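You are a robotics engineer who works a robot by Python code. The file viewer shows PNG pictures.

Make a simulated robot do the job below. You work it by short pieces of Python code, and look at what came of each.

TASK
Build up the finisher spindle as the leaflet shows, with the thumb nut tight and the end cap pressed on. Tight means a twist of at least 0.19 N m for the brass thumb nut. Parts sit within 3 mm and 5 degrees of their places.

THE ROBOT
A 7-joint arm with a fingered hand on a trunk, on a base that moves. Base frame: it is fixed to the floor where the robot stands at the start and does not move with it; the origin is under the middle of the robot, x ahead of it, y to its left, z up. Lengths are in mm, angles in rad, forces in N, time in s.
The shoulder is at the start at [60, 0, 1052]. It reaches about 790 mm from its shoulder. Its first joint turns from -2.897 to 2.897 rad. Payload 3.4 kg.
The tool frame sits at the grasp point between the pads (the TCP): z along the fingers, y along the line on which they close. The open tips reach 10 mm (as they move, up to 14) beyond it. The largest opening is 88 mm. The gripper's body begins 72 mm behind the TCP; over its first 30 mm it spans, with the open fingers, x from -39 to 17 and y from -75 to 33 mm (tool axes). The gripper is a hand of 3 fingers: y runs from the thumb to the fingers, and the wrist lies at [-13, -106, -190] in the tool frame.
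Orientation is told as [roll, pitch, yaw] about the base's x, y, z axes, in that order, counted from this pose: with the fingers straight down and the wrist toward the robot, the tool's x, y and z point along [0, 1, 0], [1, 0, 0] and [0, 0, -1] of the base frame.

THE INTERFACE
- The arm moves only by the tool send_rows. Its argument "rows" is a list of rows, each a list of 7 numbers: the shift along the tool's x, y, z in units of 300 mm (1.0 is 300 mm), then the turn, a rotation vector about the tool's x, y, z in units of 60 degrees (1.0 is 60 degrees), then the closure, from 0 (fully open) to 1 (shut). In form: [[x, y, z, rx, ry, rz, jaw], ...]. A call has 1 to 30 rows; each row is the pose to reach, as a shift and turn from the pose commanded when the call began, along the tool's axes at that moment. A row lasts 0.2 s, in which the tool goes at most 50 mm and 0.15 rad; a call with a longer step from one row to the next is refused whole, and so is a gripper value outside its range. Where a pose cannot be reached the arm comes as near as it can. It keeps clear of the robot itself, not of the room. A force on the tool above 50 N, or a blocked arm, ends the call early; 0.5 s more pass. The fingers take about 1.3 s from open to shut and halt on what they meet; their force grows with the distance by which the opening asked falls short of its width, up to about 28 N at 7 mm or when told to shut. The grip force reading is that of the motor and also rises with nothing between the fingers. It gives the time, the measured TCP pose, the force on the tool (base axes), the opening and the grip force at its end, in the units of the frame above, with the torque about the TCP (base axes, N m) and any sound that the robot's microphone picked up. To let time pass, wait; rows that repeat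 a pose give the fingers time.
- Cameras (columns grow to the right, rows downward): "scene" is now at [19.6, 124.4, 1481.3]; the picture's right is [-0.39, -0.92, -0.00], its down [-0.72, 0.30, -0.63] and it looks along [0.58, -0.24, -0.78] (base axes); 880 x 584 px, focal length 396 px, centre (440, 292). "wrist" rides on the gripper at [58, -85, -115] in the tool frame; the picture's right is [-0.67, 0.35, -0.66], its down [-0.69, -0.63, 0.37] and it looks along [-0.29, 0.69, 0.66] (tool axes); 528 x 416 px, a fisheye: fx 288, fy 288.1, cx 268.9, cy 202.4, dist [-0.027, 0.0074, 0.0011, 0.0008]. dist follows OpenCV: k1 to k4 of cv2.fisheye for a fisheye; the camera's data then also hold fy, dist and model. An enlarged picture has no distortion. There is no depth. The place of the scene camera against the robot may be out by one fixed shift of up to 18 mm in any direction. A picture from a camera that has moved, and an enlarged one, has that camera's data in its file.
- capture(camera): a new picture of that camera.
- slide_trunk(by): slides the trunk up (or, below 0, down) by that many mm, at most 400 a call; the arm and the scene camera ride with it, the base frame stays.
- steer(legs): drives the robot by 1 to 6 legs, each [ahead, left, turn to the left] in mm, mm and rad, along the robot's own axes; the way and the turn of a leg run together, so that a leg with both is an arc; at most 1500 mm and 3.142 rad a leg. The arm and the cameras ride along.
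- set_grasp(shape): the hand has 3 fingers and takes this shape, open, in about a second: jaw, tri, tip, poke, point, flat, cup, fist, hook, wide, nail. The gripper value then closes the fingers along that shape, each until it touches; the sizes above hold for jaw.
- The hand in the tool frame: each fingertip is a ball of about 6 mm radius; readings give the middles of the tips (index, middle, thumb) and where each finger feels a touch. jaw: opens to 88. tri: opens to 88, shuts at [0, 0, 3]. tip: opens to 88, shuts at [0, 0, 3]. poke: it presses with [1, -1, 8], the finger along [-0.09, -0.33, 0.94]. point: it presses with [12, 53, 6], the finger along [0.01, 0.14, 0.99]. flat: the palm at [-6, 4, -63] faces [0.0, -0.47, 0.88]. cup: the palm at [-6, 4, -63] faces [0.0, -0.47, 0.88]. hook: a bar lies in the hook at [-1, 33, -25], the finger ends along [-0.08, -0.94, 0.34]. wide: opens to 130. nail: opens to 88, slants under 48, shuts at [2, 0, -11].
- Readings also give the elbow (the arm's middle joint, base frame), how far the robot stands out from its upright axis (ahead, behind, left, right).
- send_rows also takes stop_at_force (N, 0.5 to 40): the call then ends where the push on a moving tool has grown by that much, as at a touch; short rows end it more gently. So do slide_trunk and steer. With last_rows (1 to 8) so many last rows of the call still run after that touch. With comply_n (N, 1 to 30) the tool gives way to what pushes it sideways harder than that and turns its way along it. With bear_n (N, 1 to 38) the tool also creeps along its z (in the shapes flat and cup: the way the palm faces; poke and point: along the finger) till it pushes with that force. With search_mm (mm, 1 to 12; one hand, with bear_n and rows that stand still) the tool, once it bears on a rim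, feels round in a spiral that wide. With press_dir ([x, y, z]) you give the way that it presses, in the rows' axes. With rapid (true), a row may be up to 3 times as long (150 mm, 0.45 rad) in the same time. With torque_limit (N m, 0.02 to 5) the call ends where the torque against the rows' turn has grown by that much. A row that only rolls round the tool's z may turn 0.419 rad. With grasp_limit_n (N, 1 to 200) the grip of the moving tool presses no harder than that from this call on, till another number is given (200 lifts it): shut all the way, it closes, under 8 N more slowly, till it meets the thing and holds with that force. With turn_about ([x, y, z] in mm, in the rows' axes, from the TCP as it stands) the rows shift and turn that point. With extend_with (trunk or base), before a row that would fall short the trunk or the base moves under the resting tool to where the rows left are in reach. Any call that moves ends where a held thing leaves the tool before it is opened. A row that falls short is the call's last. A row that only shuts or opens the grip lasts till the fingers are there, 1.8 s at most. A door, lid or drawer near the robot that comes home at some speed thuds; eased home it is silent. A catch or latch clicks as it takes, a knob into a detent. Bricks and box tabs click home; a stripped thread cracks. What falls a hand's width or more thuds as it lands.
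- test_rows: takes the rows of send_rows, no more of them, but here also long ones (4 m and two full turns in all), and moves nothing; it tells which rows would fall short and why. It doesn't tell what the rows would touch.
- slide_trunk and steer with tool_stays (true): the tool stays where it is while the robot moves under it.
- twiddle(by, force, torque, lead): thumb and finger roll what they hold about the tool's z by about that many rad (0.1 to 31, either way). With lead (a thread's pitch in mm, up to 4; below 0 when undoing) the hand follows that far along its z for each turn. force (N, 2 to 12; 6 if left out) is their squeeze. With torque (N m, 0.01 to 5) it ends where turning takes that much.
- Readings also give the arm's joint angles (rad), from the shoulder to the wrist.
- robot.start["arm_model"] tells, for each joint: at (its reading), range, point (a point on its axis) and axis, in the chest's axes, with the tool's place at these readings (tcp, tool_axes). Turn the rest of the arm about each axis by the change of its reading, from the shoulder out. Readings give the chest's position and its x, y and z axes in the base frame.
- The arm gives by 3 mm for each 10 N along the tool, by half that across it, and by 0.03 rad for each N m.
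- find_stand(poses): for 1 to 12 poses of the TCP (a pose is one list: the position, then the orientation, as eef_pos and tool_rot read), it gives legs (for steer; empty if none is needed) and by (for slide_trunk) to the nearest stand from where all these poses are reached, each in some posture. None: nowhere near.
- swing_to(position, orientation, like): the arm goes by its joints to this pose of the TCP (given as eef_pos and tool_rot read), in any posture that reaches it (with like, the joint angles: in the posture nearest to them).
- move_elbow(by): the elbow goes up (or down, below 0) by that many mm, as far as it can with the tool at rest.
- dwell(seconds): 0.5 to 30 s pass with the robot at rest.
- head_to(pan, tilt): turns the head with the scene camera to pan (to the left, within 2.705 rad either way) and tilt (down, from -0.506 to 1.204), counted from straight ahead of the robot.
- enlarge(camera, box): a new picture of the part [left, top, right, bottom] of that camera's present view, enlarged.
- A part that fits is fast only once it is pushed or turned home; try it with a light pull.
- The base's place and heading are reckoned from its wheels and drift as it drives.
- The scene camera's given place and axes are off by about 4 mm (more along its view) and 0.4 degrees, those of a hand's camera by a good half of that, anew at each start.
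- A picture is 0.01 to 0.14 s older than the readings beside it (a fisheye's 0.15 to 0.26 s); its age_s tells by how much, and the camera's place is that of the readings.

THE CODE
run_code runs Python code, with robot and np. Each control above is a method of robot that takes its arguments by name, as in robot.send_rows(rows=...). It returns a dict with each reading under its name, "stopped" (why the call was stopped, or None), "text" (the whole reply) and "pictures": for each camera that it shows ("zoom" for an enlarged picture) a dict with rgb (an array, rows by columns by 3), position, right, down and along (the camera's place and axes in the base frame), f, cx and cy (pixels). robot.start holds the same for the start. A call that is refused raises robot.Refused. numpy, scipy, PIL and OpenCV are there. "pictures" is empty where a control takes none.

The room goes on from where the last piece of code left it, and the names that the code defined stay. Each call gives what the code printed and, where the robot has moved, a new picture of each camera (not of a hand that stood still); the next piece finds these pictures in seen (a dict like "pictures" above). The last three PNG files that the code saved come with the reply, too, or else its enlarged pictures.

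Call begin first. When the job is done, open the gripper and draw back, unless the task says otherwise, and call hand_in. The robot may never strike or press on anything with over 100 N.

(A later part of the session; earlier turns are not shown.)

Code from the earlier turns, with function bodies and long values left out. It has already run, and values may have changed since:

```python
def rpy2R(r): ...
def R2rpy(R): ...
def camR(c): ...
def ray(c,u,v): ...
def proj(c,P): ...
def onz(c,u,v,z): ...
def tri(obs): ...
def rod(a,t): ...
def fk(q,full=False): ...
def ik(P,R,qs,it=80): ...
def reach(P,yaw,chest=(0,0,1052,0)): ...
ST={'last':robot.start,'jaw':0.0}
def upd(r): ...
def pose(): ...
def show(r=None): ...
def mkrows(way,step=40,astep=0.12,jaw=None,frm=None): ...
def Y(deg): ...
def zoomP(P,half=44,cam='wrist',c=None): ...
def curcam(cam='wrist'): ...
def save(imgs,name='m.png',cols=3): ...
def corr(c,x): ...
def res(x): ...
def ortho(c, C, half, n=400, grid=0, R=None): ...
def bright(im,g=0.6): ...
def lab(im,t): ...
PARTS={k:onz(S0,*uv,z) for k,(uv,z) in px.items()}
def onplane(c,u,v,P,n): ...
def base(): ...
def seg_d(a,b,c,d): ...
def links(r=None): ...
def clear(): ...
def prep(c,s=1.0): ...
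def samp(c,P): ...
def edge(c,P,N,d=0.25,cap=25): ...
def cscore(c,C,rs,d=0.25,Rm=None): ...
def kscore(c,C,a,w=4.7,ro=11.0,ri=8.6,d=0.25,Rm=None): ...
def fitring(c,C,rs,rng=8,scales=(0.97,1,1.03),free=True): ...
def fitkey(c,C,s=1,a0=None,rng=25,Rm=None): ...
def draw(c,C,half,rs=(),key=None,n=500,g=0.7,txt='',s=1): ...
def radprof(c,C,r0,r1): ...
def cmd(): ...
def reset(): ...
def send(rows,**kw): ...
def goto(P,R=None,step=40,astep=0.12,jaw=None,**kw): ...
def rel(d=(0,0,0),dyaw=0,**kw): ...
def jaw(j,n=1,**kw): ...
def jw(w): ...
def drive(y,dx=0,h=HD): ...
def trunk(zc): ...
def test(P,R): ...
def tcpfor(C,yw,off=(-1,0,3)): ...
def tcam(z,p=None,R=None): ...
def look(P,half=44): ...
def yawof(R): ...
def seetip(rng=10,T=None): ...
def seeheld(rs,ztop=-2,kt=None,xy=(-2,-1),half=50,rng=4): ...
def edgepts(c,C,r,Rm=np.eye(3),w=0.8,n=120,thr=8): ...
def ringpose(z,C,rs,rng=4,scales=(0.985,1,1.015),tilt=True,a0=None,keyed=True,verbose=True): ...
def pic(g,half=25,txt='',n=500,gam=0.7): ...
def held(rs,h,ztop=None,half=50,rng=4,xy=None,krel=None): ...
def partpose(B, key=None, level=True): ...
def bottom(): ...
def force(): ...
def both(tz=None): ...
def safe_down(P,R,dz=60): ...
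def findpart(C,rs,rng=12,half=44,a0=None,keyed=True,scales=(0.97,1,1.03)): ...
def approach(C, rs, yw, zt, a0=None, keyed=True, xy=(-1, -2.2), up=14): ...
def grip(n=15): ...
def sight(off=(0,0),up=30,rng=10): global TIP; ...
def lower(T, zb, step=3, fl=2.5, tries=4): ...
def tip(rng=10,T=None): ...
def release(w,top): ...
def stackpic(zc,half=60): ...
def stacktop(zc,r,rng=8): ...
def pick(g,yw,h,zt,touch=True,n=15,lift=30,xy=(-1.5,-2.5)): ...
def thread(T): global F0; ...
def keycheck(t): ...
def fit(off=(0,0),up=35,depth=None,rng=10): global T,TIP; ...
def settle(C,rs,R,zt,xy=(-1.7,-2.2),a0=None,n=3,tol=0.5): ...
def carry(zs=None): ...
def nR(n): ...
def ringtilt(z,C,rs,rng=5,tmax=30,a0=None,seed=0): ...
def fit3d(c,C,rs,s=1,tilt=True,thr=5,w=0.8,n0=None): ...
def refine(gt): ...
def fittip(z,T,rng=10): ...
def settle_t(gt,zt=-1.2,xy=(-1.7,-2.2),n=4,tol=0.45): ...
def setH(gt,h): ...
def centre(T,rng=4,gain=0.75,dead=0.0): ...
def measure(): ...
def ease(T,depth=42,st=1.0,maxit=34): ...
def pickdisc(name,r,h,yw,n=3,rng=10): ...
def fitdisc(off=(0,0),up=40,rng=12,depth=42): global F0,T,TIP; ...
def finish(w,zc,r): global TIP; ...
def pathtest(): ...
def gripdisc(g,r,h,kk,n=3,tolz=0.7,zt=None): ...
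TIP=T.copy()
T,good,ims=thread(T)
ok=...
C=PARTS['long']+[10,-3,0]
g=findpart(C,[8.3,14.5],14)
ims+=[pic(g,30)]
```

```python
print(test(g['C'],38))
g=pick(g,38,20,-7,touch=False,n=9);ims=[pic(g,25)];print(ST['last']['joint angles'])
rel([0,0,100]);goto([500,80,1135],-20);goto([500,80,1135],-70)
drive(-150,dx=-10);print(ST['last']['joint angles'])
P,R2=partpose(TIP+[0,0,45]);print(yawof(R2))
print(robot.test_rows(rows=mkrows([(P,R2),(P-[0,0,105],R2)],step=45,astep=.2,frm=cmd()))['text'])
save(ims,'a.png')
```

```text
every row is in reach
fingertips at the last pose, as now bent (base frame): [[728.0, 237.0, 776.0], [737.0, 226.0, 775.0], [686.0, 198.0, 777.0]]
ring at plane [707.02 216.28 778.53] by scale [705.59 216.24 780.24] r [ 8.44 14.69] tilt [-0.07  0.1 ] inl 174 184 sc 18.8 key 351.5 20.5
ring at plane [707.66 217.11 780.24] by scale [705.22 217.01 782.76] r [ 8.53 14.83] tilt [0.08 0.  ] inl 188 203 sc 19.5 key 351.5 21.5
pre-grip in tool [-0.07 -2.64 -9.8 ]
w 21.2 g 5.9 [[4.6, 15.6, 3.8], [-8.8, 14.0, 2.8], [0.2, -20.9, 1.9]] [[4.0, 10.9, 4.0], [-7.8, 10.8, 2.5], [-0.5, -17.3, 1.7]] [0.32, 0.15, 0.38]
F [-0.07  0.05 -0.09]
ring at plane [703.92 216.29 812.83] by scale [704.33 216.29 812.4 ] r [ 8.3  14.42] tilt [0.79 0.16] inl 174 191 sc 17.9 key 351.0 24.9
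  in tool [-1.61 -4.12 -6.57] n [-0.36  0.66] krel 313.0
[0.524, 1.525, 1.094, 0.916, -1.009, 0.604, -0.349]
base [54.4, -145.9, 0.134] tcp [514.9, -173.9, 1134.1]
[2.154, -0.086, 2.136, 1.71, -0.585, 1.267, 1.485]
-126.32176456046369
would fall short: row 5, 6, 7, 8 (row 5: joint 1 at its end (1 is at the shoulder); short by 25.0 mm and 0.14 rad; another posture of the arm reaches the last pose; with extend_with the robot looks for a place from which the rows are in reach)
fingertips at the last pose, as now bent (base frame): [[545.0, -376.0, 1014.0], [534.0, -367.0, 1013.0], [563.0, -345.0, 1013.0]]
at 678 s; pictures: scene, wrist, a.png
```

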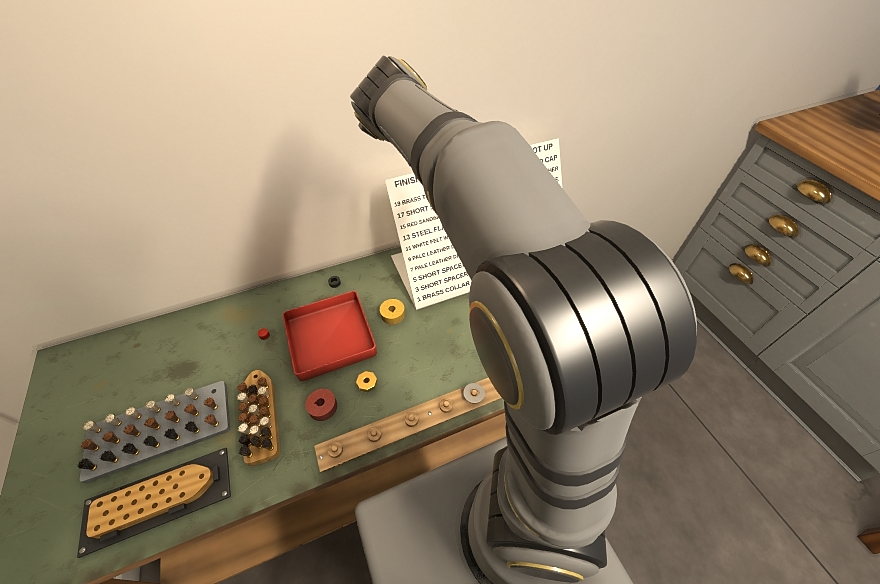

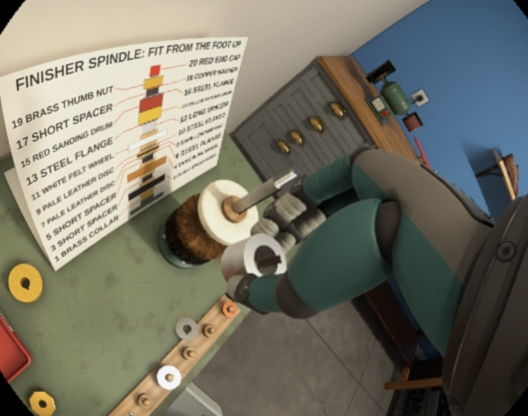

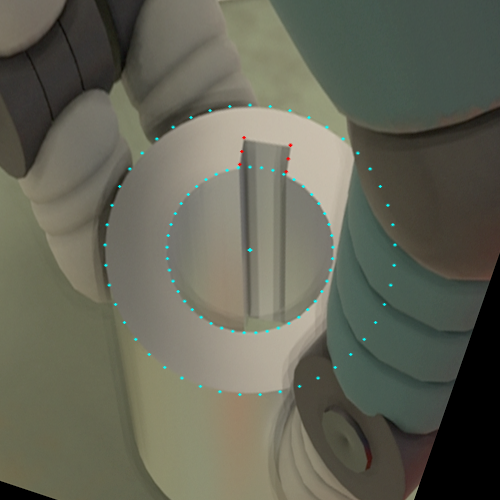

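```python
def unwind(like=None,dz=0):
    p,R=cmd();q=np.array(ST['last']['joint angles'])
    like=like or [0.0,0.15,0.0,float(q[3]),float(q[4]),float(q[5]),float(q[6])]
    r=upd(robot.swing_to(position=[float(x) for x in p+[0,0,dz]],orientation=[float(x) for x in R2rpy(R)],like=like));reset();print(r['joint angles'],r['eef_pos'],r['width'])
rel([0,0,30]);unwind()
P,R2=partpose(TIP+[0,0,45])
tt=robot.test_rows(rows=mkrows([(P,R2),(P-[0,0,105],R2)],step=45,astep=.2,frm=cmd()))['text'];print(tt)
if tt.startswith('every'): ok=fit((0,0),35,depth=60,rng=16)
```

```text
Traceback (most recent call last):
  File "code84", line 6, in <module>
    rel([0,0,30]);unwind()
                  ~~~~~~^^
  File "code84", line 5, in unwind
    r=upd(robot.swing_to(position=[float(x) for x in p+[0,0,dz]],orientation=[float(x) for x in R2rpy(R)],like=like));reset();print(r['joint angles'],r['eef_pos'],r['width'])
          ~~~~~~~~~~~~~~^^^^^^^^^^^^^^^^^^^^^^^^^^^^^^^^^^^^^^^^^^^^^^^^^^^^^^^^^^^^^^^^^^^^^^^^^^^^^^^^^^^^^^^^^^^^
Refused: it found no way there; nothing moved
at 679 s; pictures: scene, wrist
```

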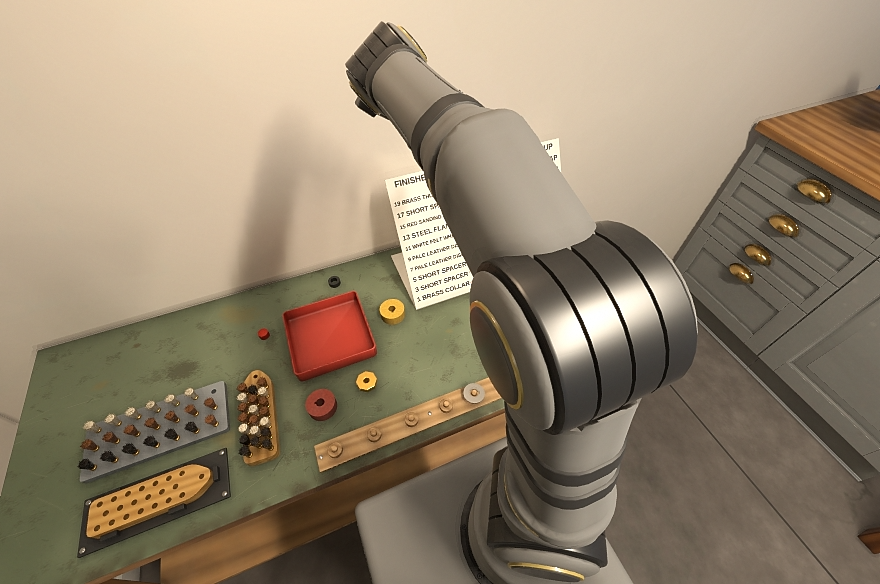

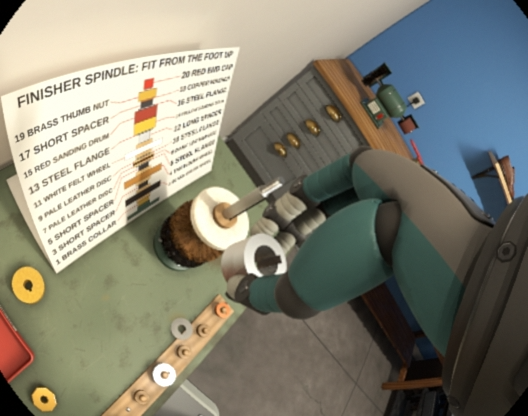

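```python
def toChest(P,R):
    r=ST['last'];A=np.array(r['chest axes']).T;return A.T@(np.array(P)-np.array(r['chest position'])),A.T@R
def pathinfo(qa,qb):
    r=ST['last'];A=np.array(r['chest axes']).T;ps=[];tl=[]
    for s in np.linspace(0,1,21):
        p,R=fk(qa+(qb-qa)*s);ps.append(A@p+np.array(r['chest position']));tl.append(np.degrees(np.arccos(-(A@R)[2,2])))
    ps=np.array(ps);return 'min',ps.min(0),'max',ps.max(0),'tilt',round(max(tl))
qa=np.array(ST['last']['joint angles']);print(qa,cmd()[0],yawof(cmd()[1]))
for P,yw in [(cmd()[0],-70),([520,-170,1140],-70),([520,-200,1150],-100),([560,-200,1170],-80)]:
    qb,okk=ik(*toChest(P,Y(yw)),[0,0.15,0,1.6,-0.6,1.2,1.4]);print(P,yw,qb,okk,pathinfo(qa,qb))
```

```text
[ 2.14 -0.09  2.12  1.62 -0.57  1.34  1.43] [ 516.3  -174.2  1163.05] -69.38518899034268
code85:7: RuntimeWarning: invalid value encountered in arccos
  p,R=fk(qa+(qb-qa)*s);ps.append(A@p+np.array(r['chest position']));tl.append(np.degrees(np.arccos(-(A@R)[2,2])))
[ 516.3  -174.2  1163.05] -70 [-0.03  0.05 -0.    1.61 -0.65  1.39  1.48] True ('min', array([ 512.65, -176.88, 1161.57]), 'max', array([ 517.98, -174.08, 1182.92]), 'tilt', 4)
[520, -170, 1140] -70 [-0.04  0.07  0.    1.67 -0.65  1.34  1.53] True ('min', array([ 514.46, -175.07, 1139.98]), 'max', array([ 519.96, -169.98, 1175.82]), 'tilt', 4)
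[520, -200, 1150] -100 [-0.02  0.27 -0.06  1.38 -0.61  1.67  1.84] True ('min', array([ 510.49, -206.29, 1149.99]), 'max', array([ 519.96, -174.44, 1194.41]), 'tilt', 10)
[560, -200, 1170] -80 [ 0.01  0.28 -0.04  1.3  -0.63  1.51  1.51] True ('min', array([ 517.98, -208.95, 1161.57]), 'max', array([ 559.81, -174.44, 1206.22]), 'tilt', 10)
at 679 s; pictures: none, as the robot has not moved
```

```python
def swing(P,yw,seed):
    qa=np.array(ST['last']['joint angles']);qb,okk=ik(*toChest(P,Y(yw)),seed)
    try:
        r=upd(robot.swing_to(position=[float(x) for x in P],orientation=[0,0,float(np.radians(yw))],like=[float(x) for x in qb]));reset();print(r['joint angles'],r['eef_pos'],r['width']);return True
    except robot.Refused as e: print('refused',e);return False
for P,yw in [([520,-200,1150],-100),([560,-200,1170],-80),([520,-170,1140],-70)]:
    if swing(P,yw,[0,0.15,0,1.6,-0.6,1.2,1.4]):break
P,R2=partpose(TIP+[0,0,45])
tt=robot.test_rows(rows=mkrows([(P,R2),(P-[0,0,105],R2)],step=45,astep=.2,frm=cmd()))['text'];print(tt)
```

```text
refused it found no way there; nothing moved
refused it found no way there; nothing moved
refused it found no way there; nothing moved
would fall short: row 5, 6, 7, 8 (row 5: joint 1 at its end (1 is at the shoulder); short by 26.0 mm and 0.14 rad; another posture of the arm reaches the last pose; with extend_with the robot looks for a place from which the rows are in reach)
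fingertips at the last pose, as now bent (base frame): [[543.0, -376.0, 1015.0], [533.0, -367.0, 1014.0], [561.0, -345.0, 1014.0]]
at 679 s; pictures: scene, wrist
```

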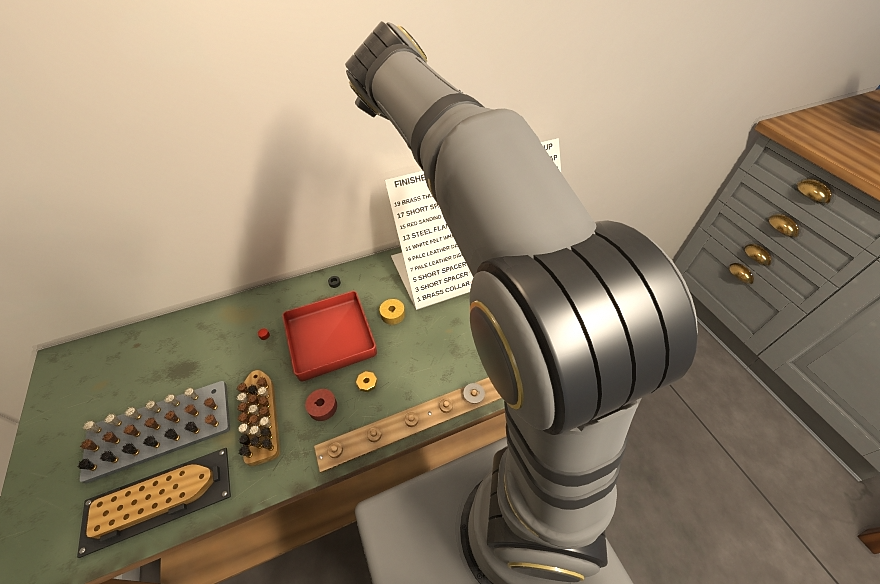

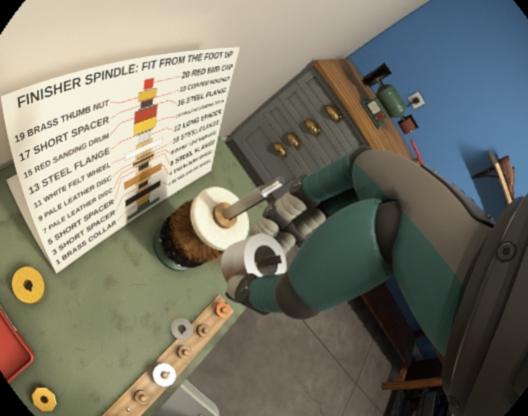

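```python
print(test([380,-230,1190],-70))
goto([380,-230,1190],-70,step=25);print(ST['last']['joint angles'])
P,R2=partpose(TIP+[0,0,45])
tt=robot.test_rows(rows=mkrows([(P,R2),(P-[0,0,105],R2)],step=45,astep=.2,frm=cmd()))['text'];print(tt)
```

```text
every row is in reach
fingertips at the last pose, as now bent (base frame): [[390.0, -243.0, 1187.0], [376.0, -247.0, 1186.0], [374.0, -210.0, 1187.0]]
[2.253, 0.66, 2.541, 2.011, -1.005, 1.74, 1.602]
every row is in reach
fingertips at the last pose, as now bent (base frame): [[542.0, -376.0, 1014.0], [531.0, -367.0, 1014.0], [560.0, -346.0, 1015.0]]
at 680 s; pictures: scene, wrist
```

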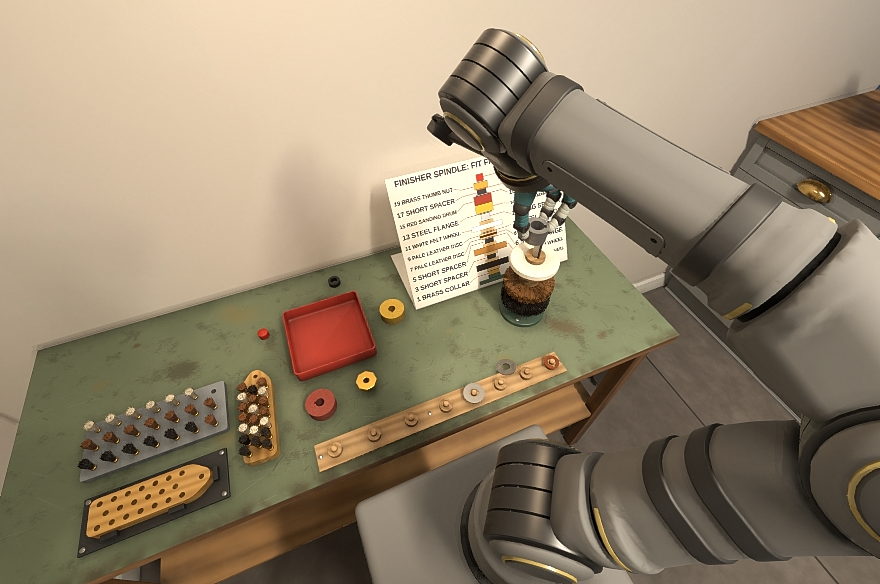

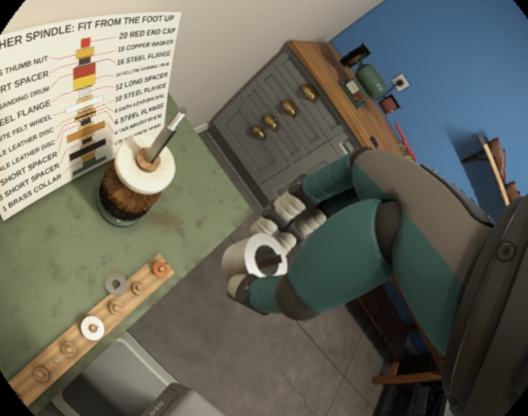

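```python
P,R2=partpose(TIP+[0,0,45]);goto(P,R2);print(ST['last']['joint angles'])
tt=test(P-[0,0,105],R2);print(tt)
if tt.startswith('every'): ok=fit((0,0),38,depth=60,rng=16)
```

```text
[0.721, 0.838, 0.806, 0.768, -1.168, 2.023, 1.969]
every row is in reach
fingertips at the last pose, as now bent (base frame): [[543.0, -375.0, 1014.0], [530.0, -366.0, 1014.0], [560.0, -344.0, 1014.0]]
ring at plane [ 548.85 -356.09 1122.51] by scale [ 548.95 -356.06 1122.61] r [ 8.29 14.52] tilt [0.29 1.5 ] inl 161 176 sc 18.6 key 188.7 25.0
  in tool [-2.49 -4.11 -6.67] n [-1.06 -0.73] krel 315.0
tip plane [ 551.06 -352.7  1064.5 ] scale [ 552.38 -352.34 1066.75] r [5.01] inl 122 inner 0.2
key seen at 176.7 10.6
   bottom [ 551.57 -352.6  1044.45] depth 21.2 F [ 0.25  0.24 -0.02] T [0.01, -0.01, 0.01]
ring at plane [ 551.55 -352.66 1064.45] by scale [ 551.11 -352.77 1063.97] r [ 8.26 14.44] tilt [ 1.02 -2.03] inl 159 176 sc 18.9 key 186.7 25.0
  in tool [-2.74 -3.68 -6.19] n [0.99 0.29] krel 315.0
tip plane [ 550.28 -353.69 1065.62] scale [ 551.97 -353.27 1067.4 ] r [5.02] inl 117 inner 0.3
   tip - top [ 0.69 -0.55  3.25] move [ 0.46 -0.43] True
   bottom [ 551.48 -353.11 1007.  ] depth 60.2 F [-0.92 -0.08  0.29] T [0.01, 0.07, 0.04]
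OK
at 696 s; pictures: scene, wrist, a.png
```

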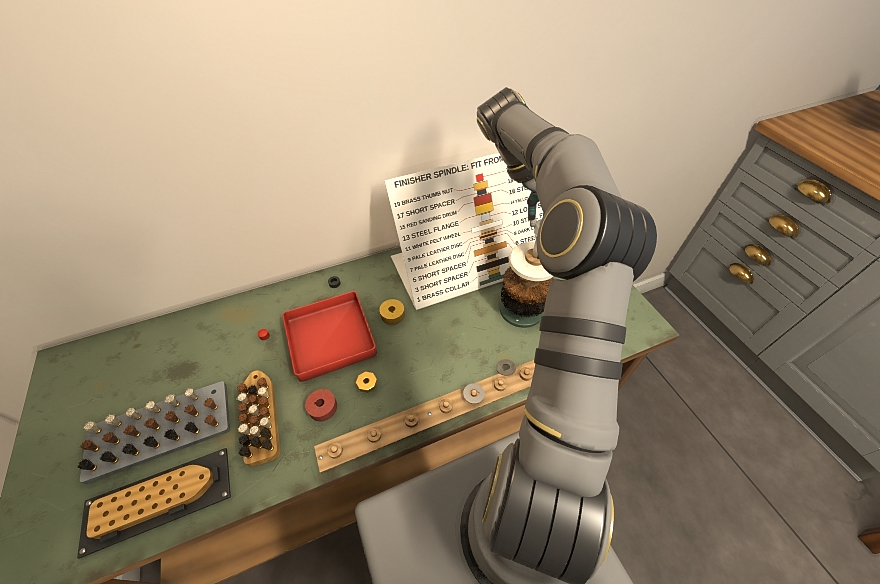

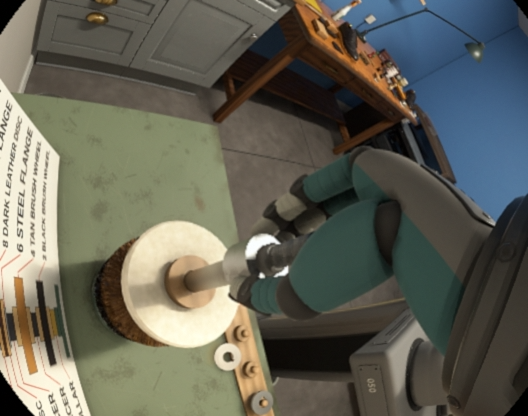

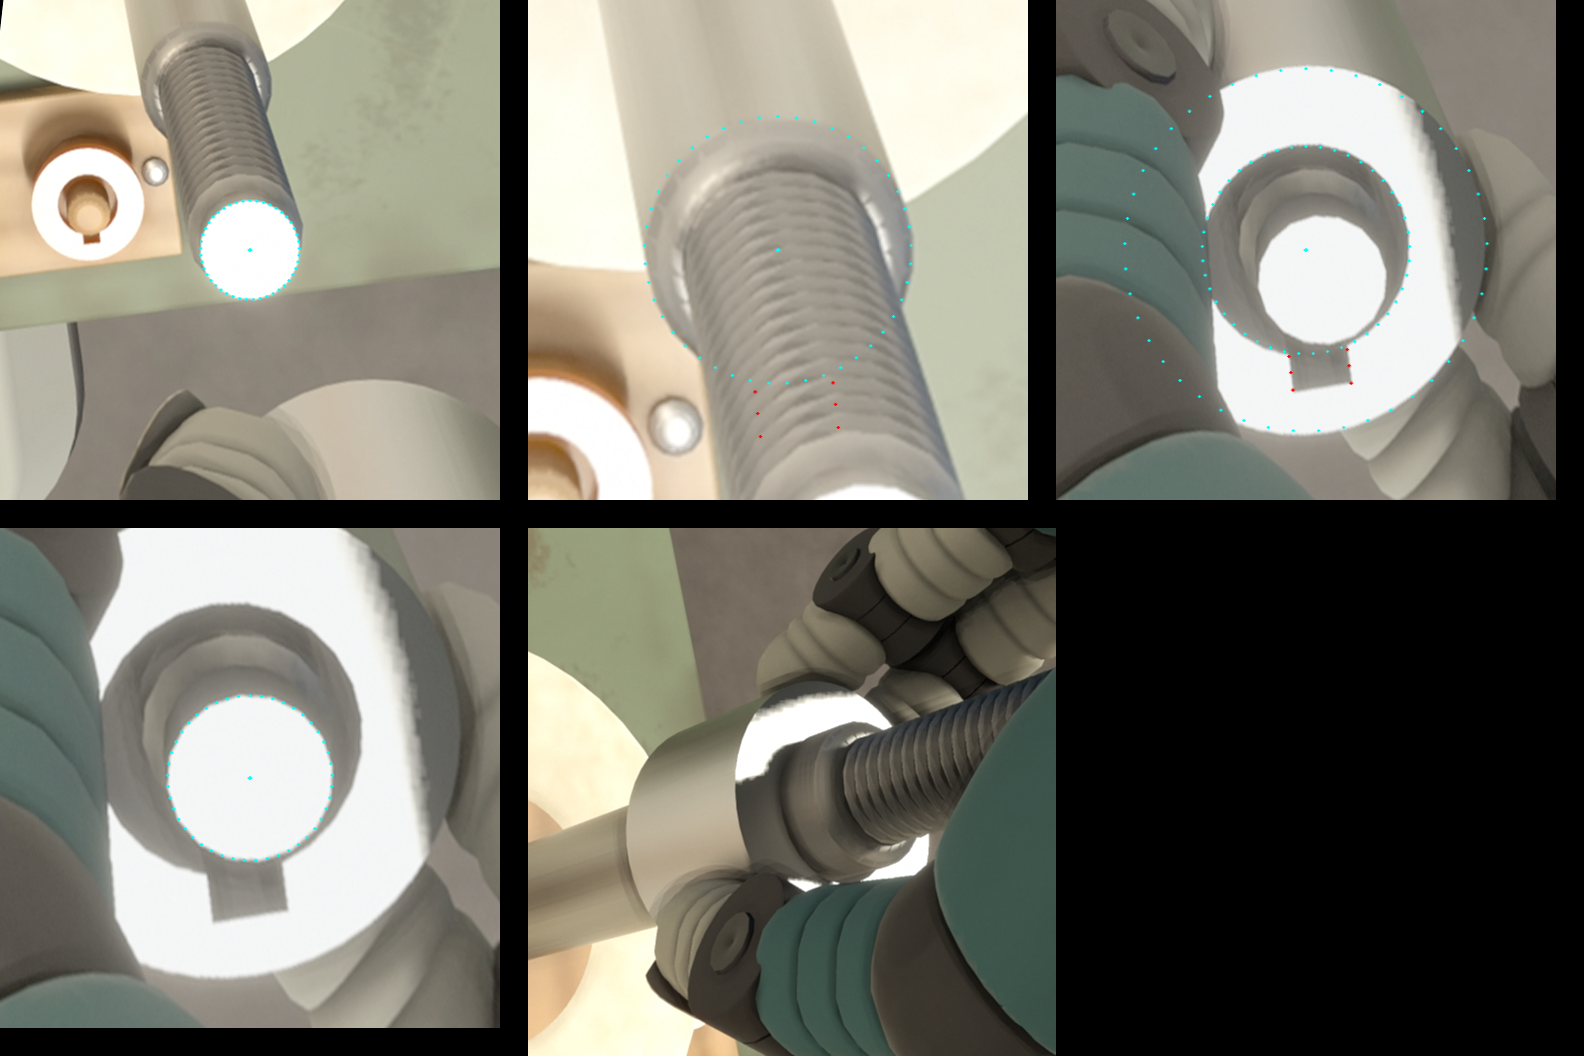

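```python
def finish(w,zc,r):
    global TIP
    TIP=np.r_[bottom()[:2],1064.5];release(w,0)
    goto([490,-330,1125],-30);g0=stacktop(zc,r);return [pic(g0,35,gam=.6)]
ims=finish(44,966,14.5)
goto([420,-230,1125],-70,jaw=jw(56))
drive(-250,dx=-90)
C=np.array([414,-263,769.])
goto([C[0],C[1],1100],-83)
if safe_down(C+[0,0,45],-83):
    print(ST['last']['joint angles'])
    z=look(C,50);gt=ringtilt(z,C,[8.3,21],rng=8,tmax=20);gt=refine(gt);ims+=[gt['im'],z['rgb']]
save(ims,'a.png')
```

```text
released []
ring at plane [ 547.24 -352.97  966.  ] by scale [ 547.88 -353.71  964.29] r [14.41] tilt [ 1.33 -0.28] inl 68 86 sc 15.0 key None 0.0
base [-17.0, -250.9, 0.128] tcp [351.8, -331.6, 1124.3]
clear [499, 250, 216, 162]
[2.107, -1.14, 2.089, 2.032, 0.543, 0.611, 1.375]
tilted ring [ 413.99 -256.29  768.78] tilt 13.2 leans to 11 score 22.4 key 138.0 25.0
refined [ 414.   -256.39  768.91] n [0.22 0.03 0.97] r [ 8.32 21.02] inl 220 | tool [ 1.08 -7.08 45.22] [12.79 -0.33]
at 713 s; pictures: scene, wrist, a.png
```

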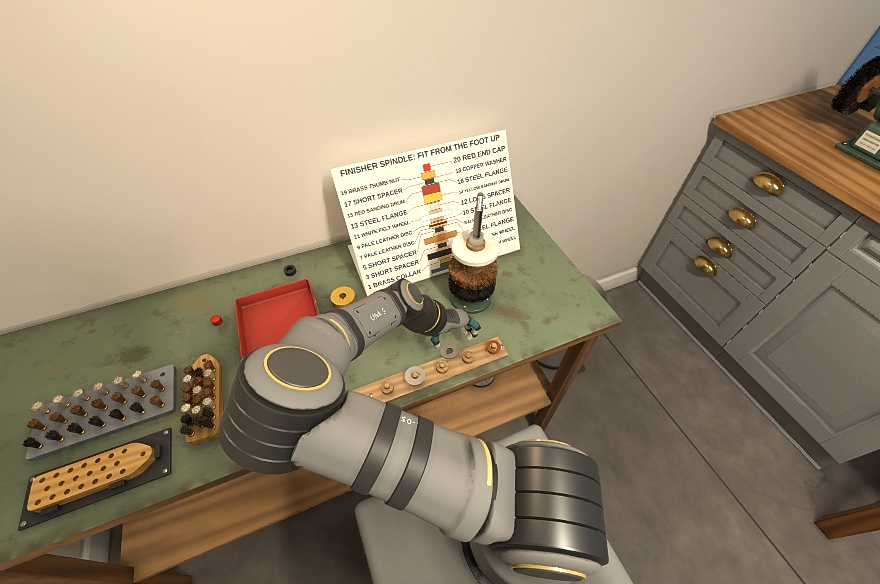

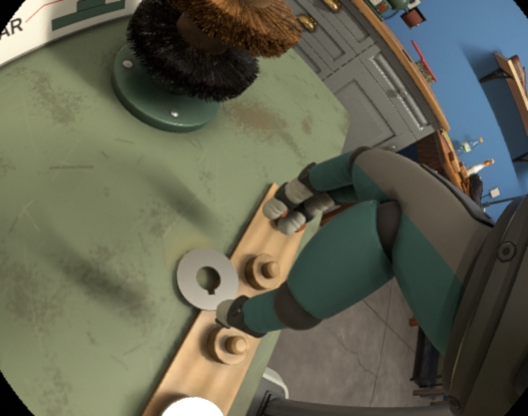

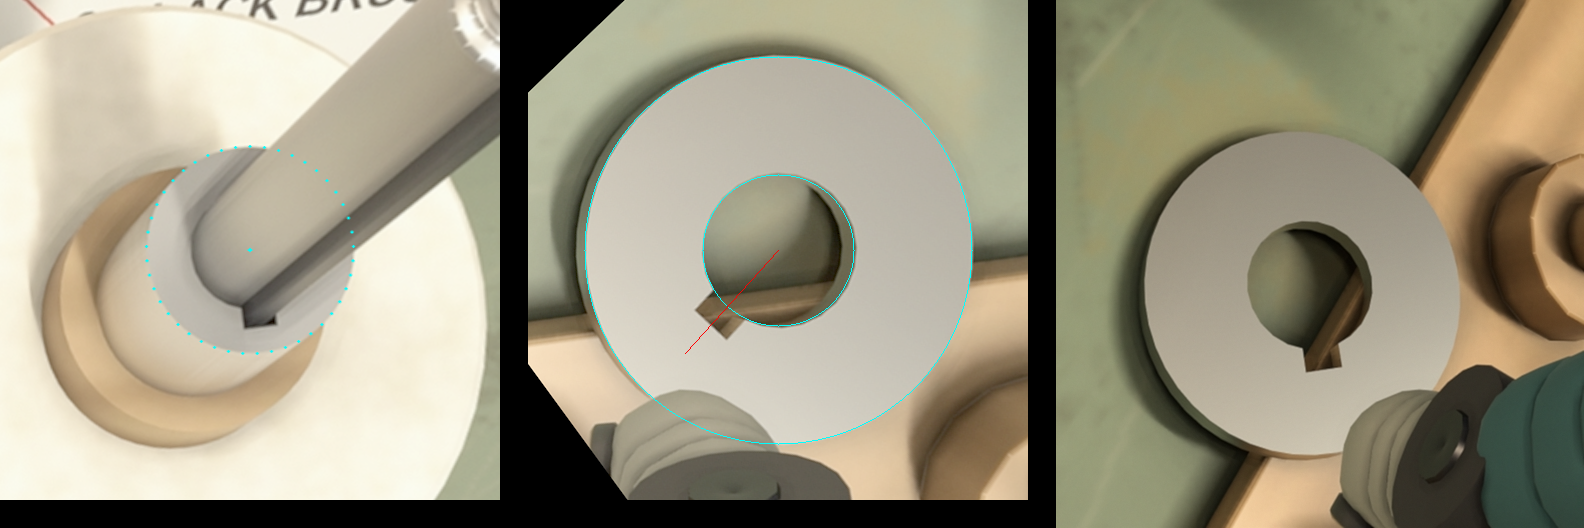

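```python
def shape(s):
    r=upd(robot.set_grasp(shape=s));ST['jaw']=0.0;return r
rel([0,0,20]);ims=[]
for s in ('nail','tip'):
    r=shape(s);print(s,r['width'],r['fingertips'])
    for j in (0.35,0.45,0.55):
        r=jaw(j,4);print(j,r['width'],r['fingertips'])
    ims.append(look(cmd()[0],75)['rgb']);ims.append(zoomP(cmd()[0],45,'scene')['rgb'][:,176:704])
save(ims,'a.png',2)
```

```text
nail 75.9 [[-0.4, 49.3, 2.6], [-7.6, -2.6, -34.9], [0.1, -49.6, 1.3]]
0.35 57.5 [[-0.4, 34.3, -5.0], [-6.3, -2.3, -40.1], [0.0, -34.7, -5.9]]
0.45 48.5 [[0.1, 29.7, -10.9], [-8.2, -2.3, -39.5], [0.1, -31.0, -10.5]]
0.55 41.2 [[0.5, 26.6, -10.1], [-8.8, -3.1, -39.3], [0.3, -27.0, -12.0]]
tip 75.7 [[0.6, 46.6, 1.6], [-8.8, -3.1, -39.3], [1.0, -48.9, 2.6]]
0.35 59.9 [[-0.7, 34.4, 4.5], [-8.0, -3.0, -40.9], [-0.3, -35.4, 3.5]]
0.45 47.8 [[0.1, 29.3, 3.1], [-8.0, -3.0, -40.9], [-0.4, -30.5, 2.8]]
0.55 39.8 [[-0.2, 25.4, 2.9], [-8.0, -3.0, -40.9], [-0.4, -26.5, 1.9]]
at 724 s; pictures: scene, wrist, a.png
```

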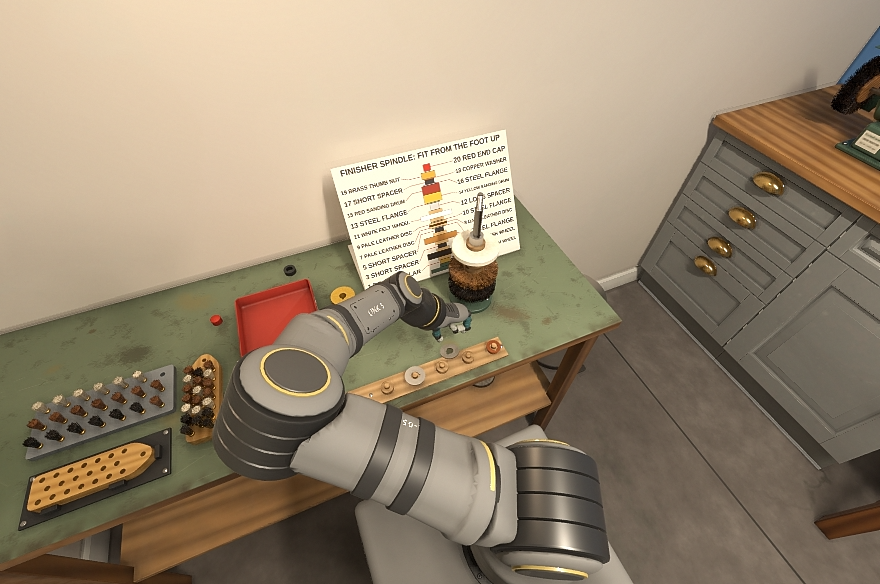

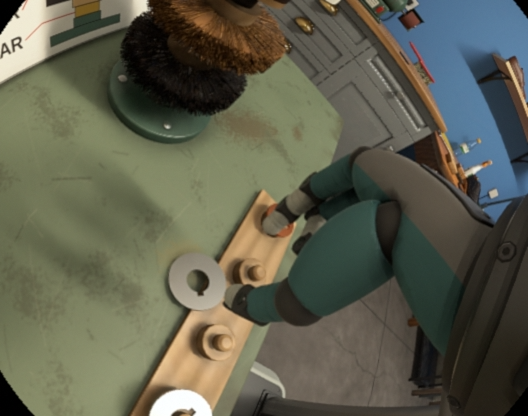

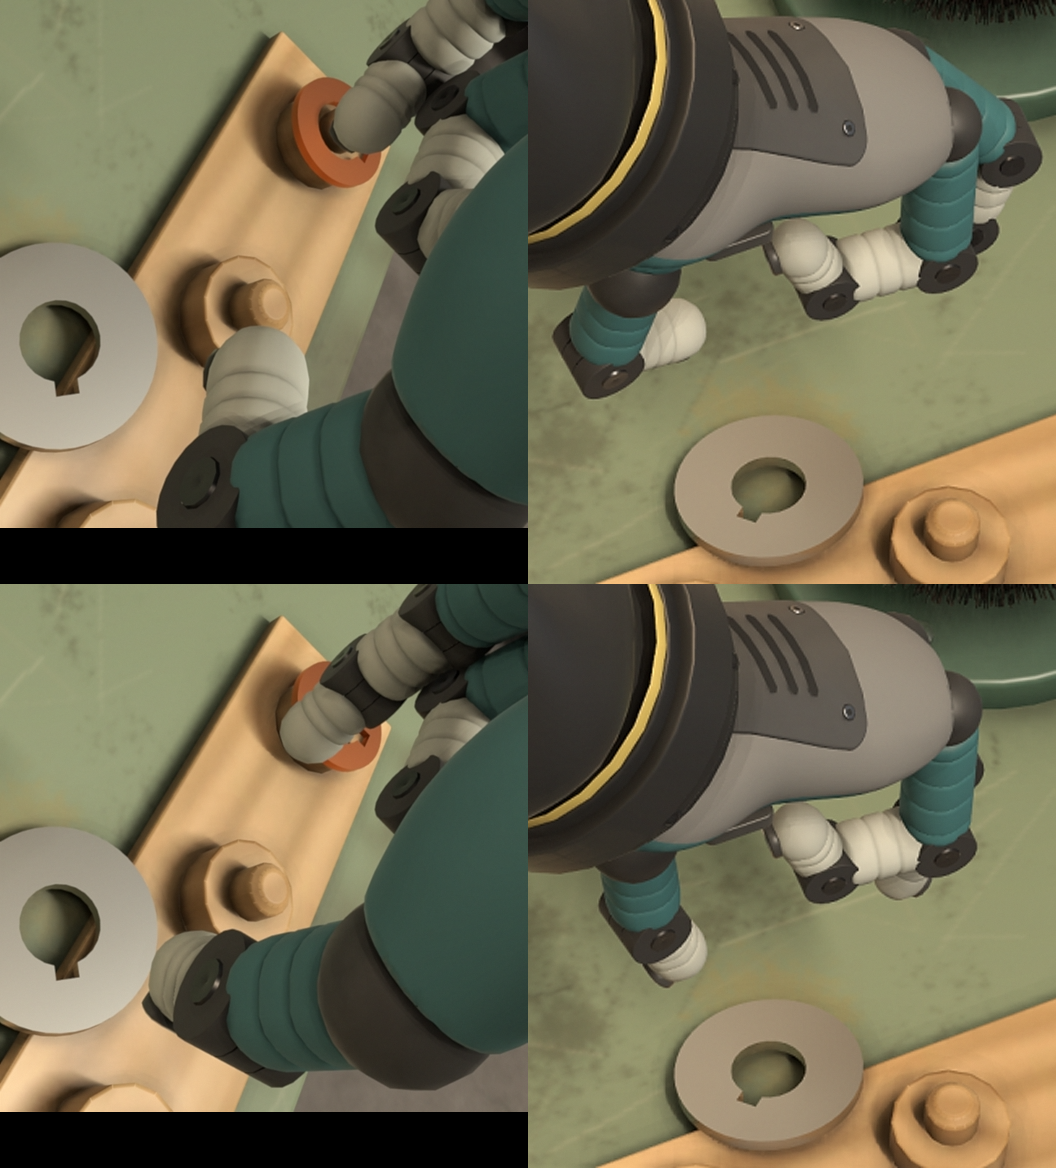

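```python
jaw(0.40,3)
R=Y(-82);P=tcpfor(gt['C'],R,(-1.5,-2.0,-0.7))
goto(P+[0,0,12],R,step=10)
gt,e=settle_t(gt,zt=11.3,xy=(-1.5,-2.0),n=3,tol=1.5)
r=rel([0,0,-15],step=1.5,stop_at_force=1.5);show();print(force())
gt,e=settle_t(gt,zt=-0.7,xy=(-1.5,-2.0),n=1);print(e,ST['last']['fingertips'],ST['last'].get('touch'))
save([gt['z']['rgb'],zoomP(cmd()[0],40,'scene')['rgb']],'a.png')
```

```text
refined [ 413.93 -257.75  768.14] n [0.22 0.03 0.98] r [ 8.26 20.88] inl 205 | tool [-1.36 -0.67 11.83] [12.7   0.07]
refined [ 413.92 -259.03  768.89] n [0.22 0.03 0.97] r [ 8.36 21.11] inl 203 | tool [-1.38 -0.43 10.47] [12.8   0.03]
refined [ 413.36 -257.98  769.48] n [0.22 0.03 0.97] r [ 8.34 21.08] inl 196 | tool [-1.89 -3.19 10.81] [12.72  0.04]
STOPPED: stopped in row 10: the force on the tool changed by as much as was asked; the commanded pose now lies on the row's line, as far along as the tool got
t 731.6 pos [415.1, -260.4, 769.6] rot [ -0.06  -0.11 -81.99] F [-0.2, 0.3, 0.6] T [-0.03, -0.03, 0.0] w 51.9 g 0.0
[0.08 0.3  1.43]
refined [ 413.63 -257.21  769.7 ] n [0.22 0.03 0.97] r [ 8.35 21.05] inl 175 | tool [-1.01 -3.37 -0.1 ] [12.94  0.21]
[ 0.49 -1.37  0.6 ] [[0.2, 31.9, 3.8], [-8.0, -3.0, -40.9], [-0.1, -33.3, 1.3]] [[3.3, 35.4, 9.5], None, None]
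at 733 s; pictures: scene, wrist, a.png
```

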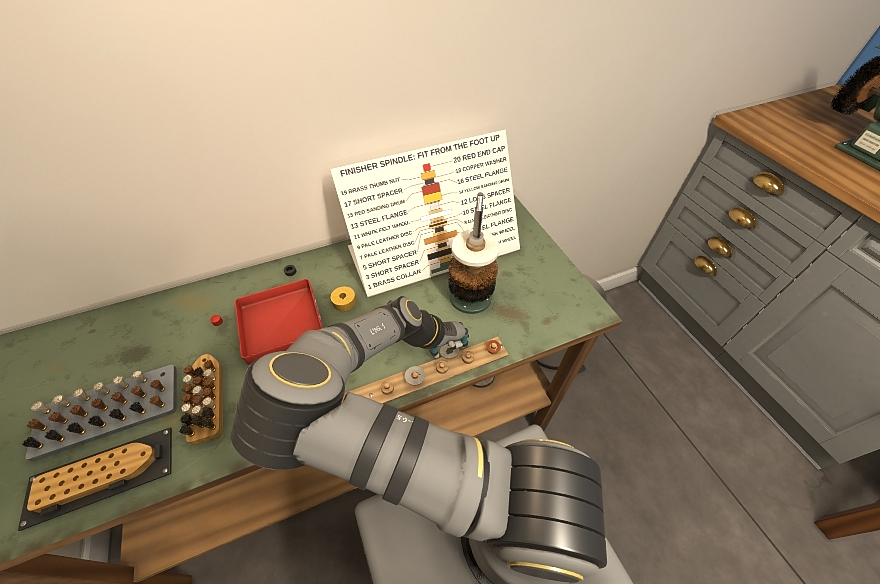

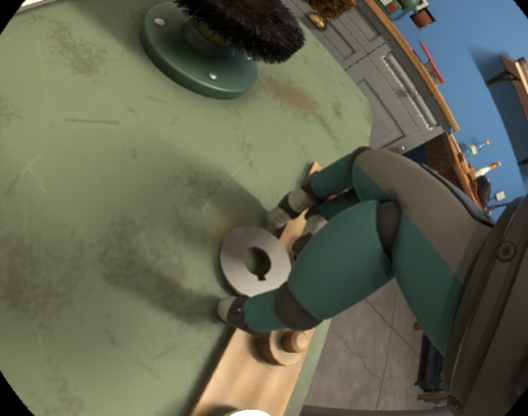

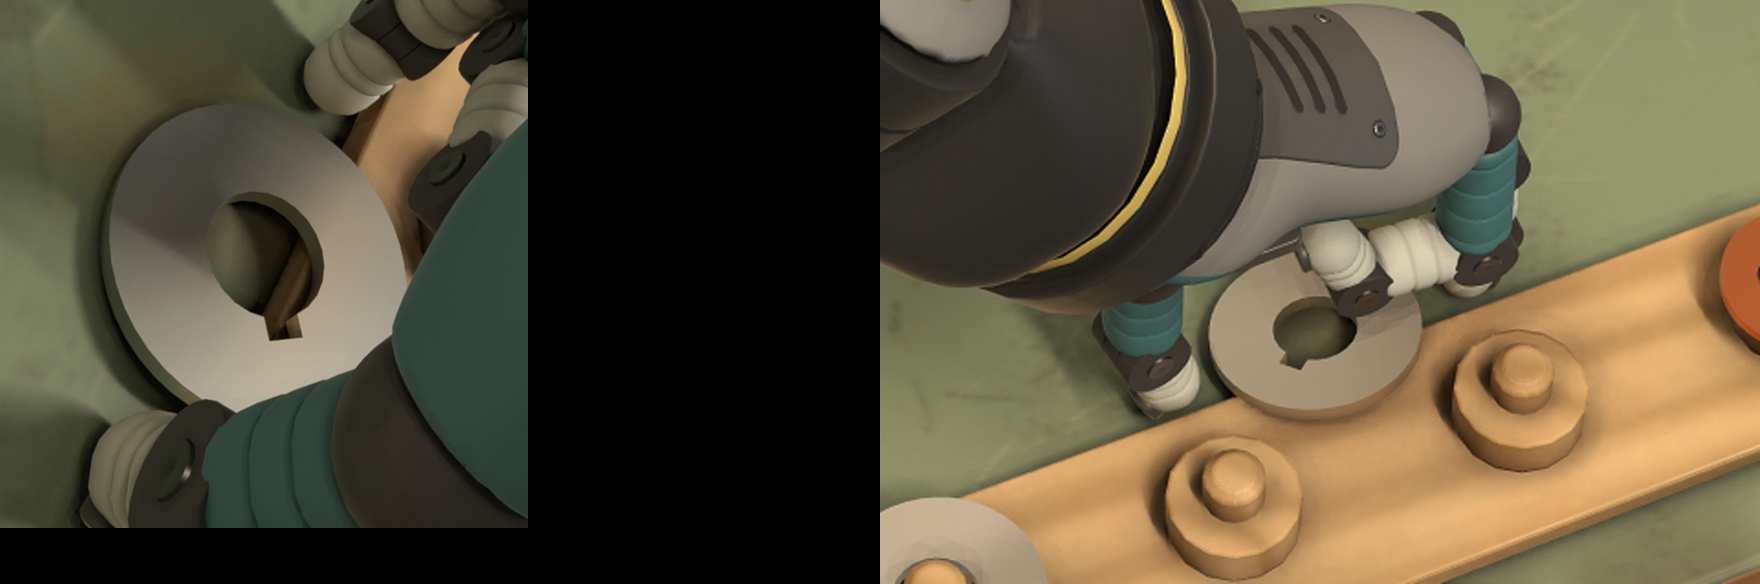

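```python
p,R=cmd();rel(R@np.array([0,-1.0,0]))
jaw(jw(46),3);grip(3)
gt,e=settle_t(gt,n=1);ims=[gt['z']['rgb']]
rel([0,0,4],step=1.5);show();gt['C']=gt['C']+[0,0,4];z=look(gt['C'],60);gt=refine(ringtilt(z,gt['C'],[8.3,21],rng=4,tmax=25));ims+=[z['rgb']]
print(ST['last']['fingertips'],ST['last'].get('touch'));save(ims,'a.png')
```

```text
w 35.9 g 2.7 [[-0.1, 25.7, 4.1], [-6.8, -2.9, -44.1], [0.4, -25.9, 2.8]] [[0.5, 21.2, 5.1], None, [0.0, -21.5, 3.8]] [0.31, 0.1, 1.34]
refined [ 413.82 -257.65  769.62] n [0.22 0.03 0.98] r [ 8.31 20.99] inl 176 | tool [-0.85 -2.13  0.02] [12.64  0.11]
t 736.9 pos [414.2, -260.4, 773.4] rot [ -0.06   0.   -81.99] F [0.2, 0.1, 0.0] T [0.0, 0.0, 0.03] w 36.1 g 3.0
tilted ring [ 413.46 -258.07  772.86] tilt 12.4 leans to 7 score 19.2 key 135.0 25.0
refined [ 413.35 -258.12  772.68] n [0.2  0.04 0.98] r [ 8.3  20.97] inl 172 | tool [-1.1  -1.94  0.89] [11.67 -0.65]
[[-0.1, 25.7, 4.1], [-6.8, -2.9, -44.1], [0.4, -25.9, 2.8]] [[-1.3, 21.0, 3.8], None, [0.6, -21.2, 3.8]]
at 737 s; pictures: scene, wrist, a.png
```

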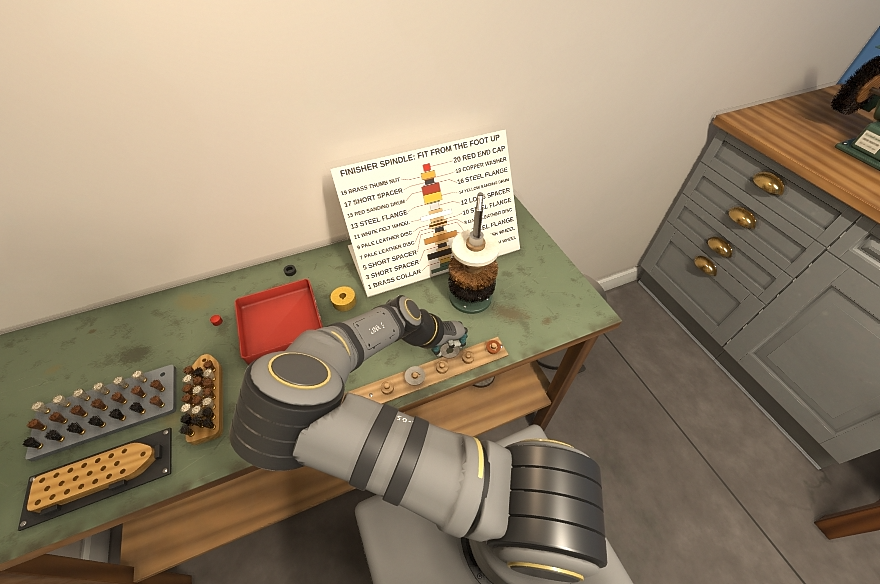

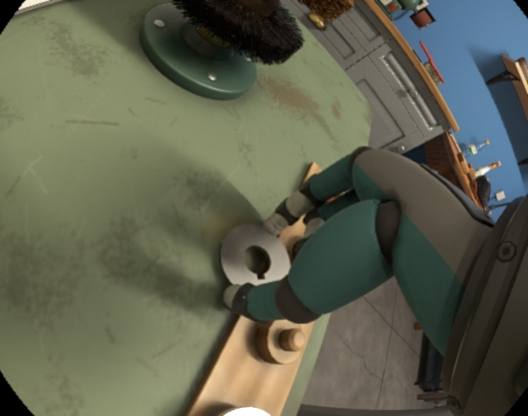

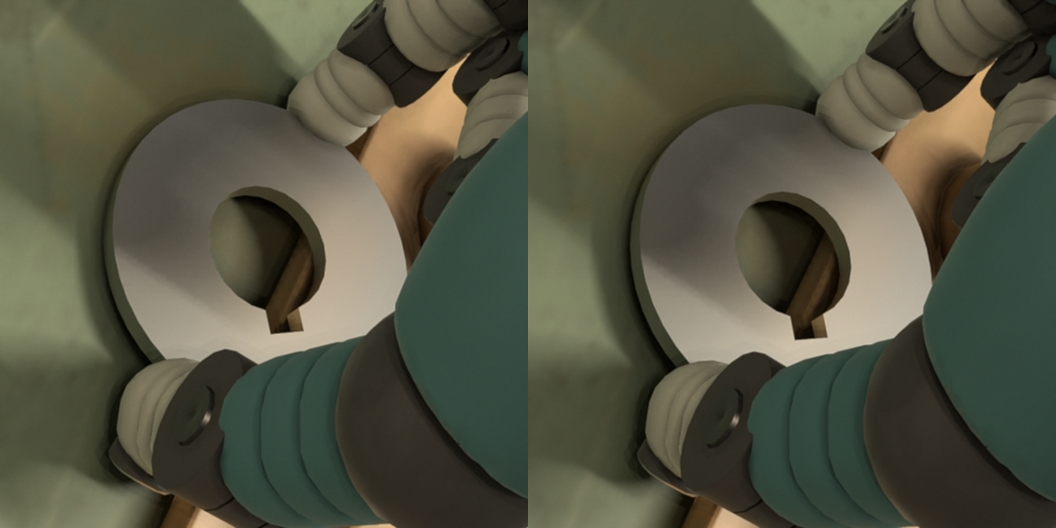

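```python
rel([0,0,10],step=2);gt['C']=gt['C']+[0,0,10];gt,e=settle_t(gt,n=1)
if e[2]<3.5:
    rel([0,0,14],step=3);gt['C']=gt['C']+[0,0,14];gt,e=settle_t(gt,n=1)
    Cp=gt['C']+[-30,-29,0];Cp[2]=778.3;Cp2=gt['C']+[-37,31,0];Cp2[2]=778.3
    z=look(Cp2,44);gp=ringpose(z,Cp2,[13.8],6,keyed=False,tilt=False)
    print(radprof(z,gp['Cp'],4,18))
    save([gt['z']['rgb'],draw(z,gp['Cp'],25,[13.8])],'a.png')
```

```text
refined [ 413.51 -258.03  782.8 ] n [0.2  0.04 0.98] r [ 8.33 21.03] inl 176 | tool [-1.06 -2.08  0.7 ] [11.65 -0.64]
STOPPED: stopped in row 5: the held thing left the tool; the commanded pose is now the measured one
refined [ 410.21 -263.61  794.01] n [0.23 0.1  0.97] r [ 8.13 20.43] inl 41 | tool [-5.61  2.67  3.5 ] [13.66 -3.84]
ring at plane [ 378.45 -232.89  778.3 ] by scale [ 369.75 -239.66  764.46] r [12.5] tilt [ 0. -0.] inl 51 107 sc 20.6 key None 0.0
[(np.float64(5.4), np.float32(10.5)), (np.float64(6.1), np.float32(13.2)), (np.float64(12.45), np.float32(17.2))]
at 741 s; pictures: scene, wrist, a.png
```

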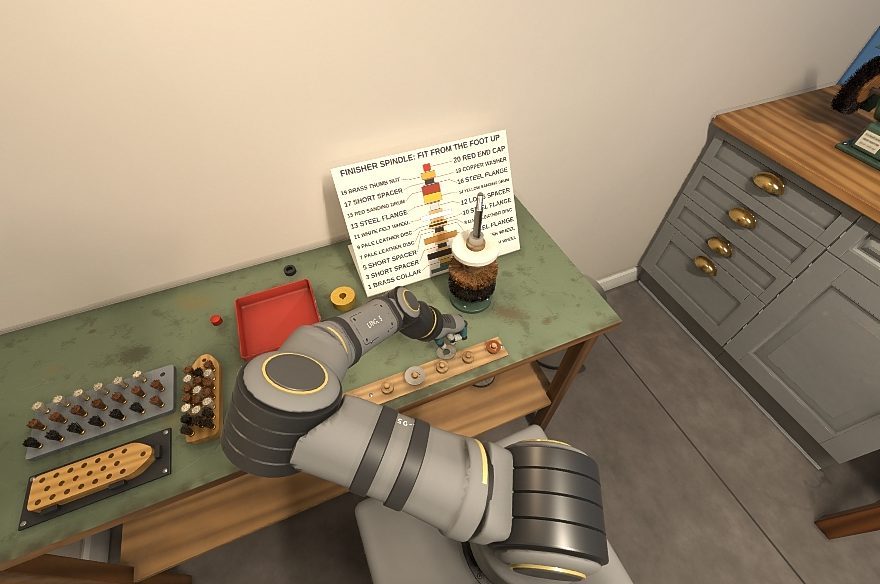

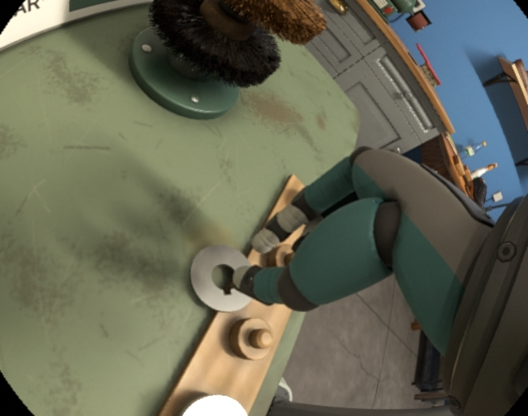

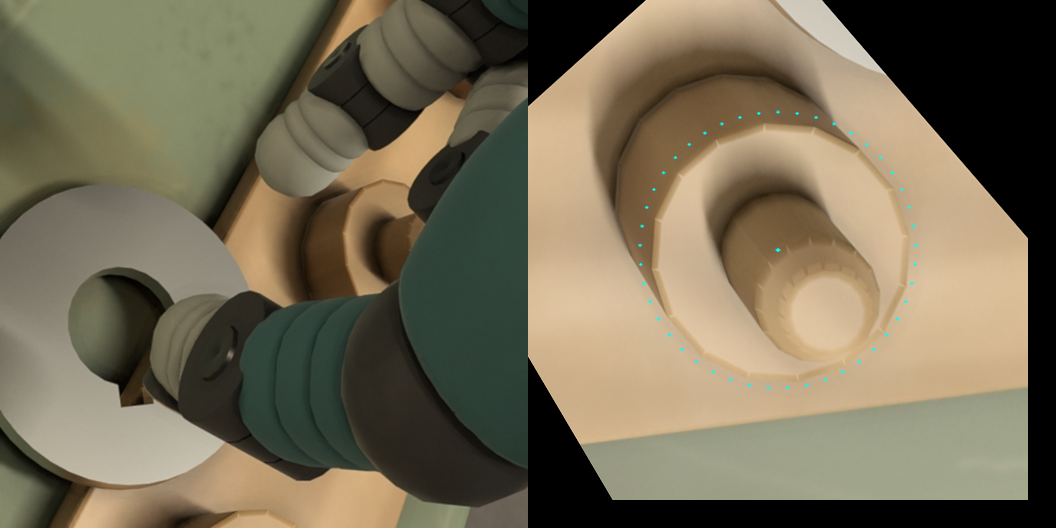

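```python
rel([0,0,20]);shape('nail');r=jaw(0.42,4);print(r['width'],r['fingertips'])
C=np.array([412,-257,769.]);z=look(C,50);gt=refine(ringtilt(z,C,[8.3,21],rng=8,tmax=20))
save([gt['im'],z['rgb'],look(cmd()[0]+[0,0,10],70)['rgb']],'a.png')
```

```text
53.1 [[0.3, 29.1, -10.0], [-6.6, -3.5, -45.0], [0.4, -30.9, -7.2]]
tilted ring [ 413.24 -252.47  769.05] tilt 13.1 leans to 12 score 22.3 key 137.0 25.0
refined [ 413.54 -251.95  770.17] n [0.22 0.03 0.98] r [ 8.38 21.15] inl 220 | tool [-0.85 -8.11 46.43] [12.49  0.22]
at 745 s; pictures: scene, wrist, a.png
```

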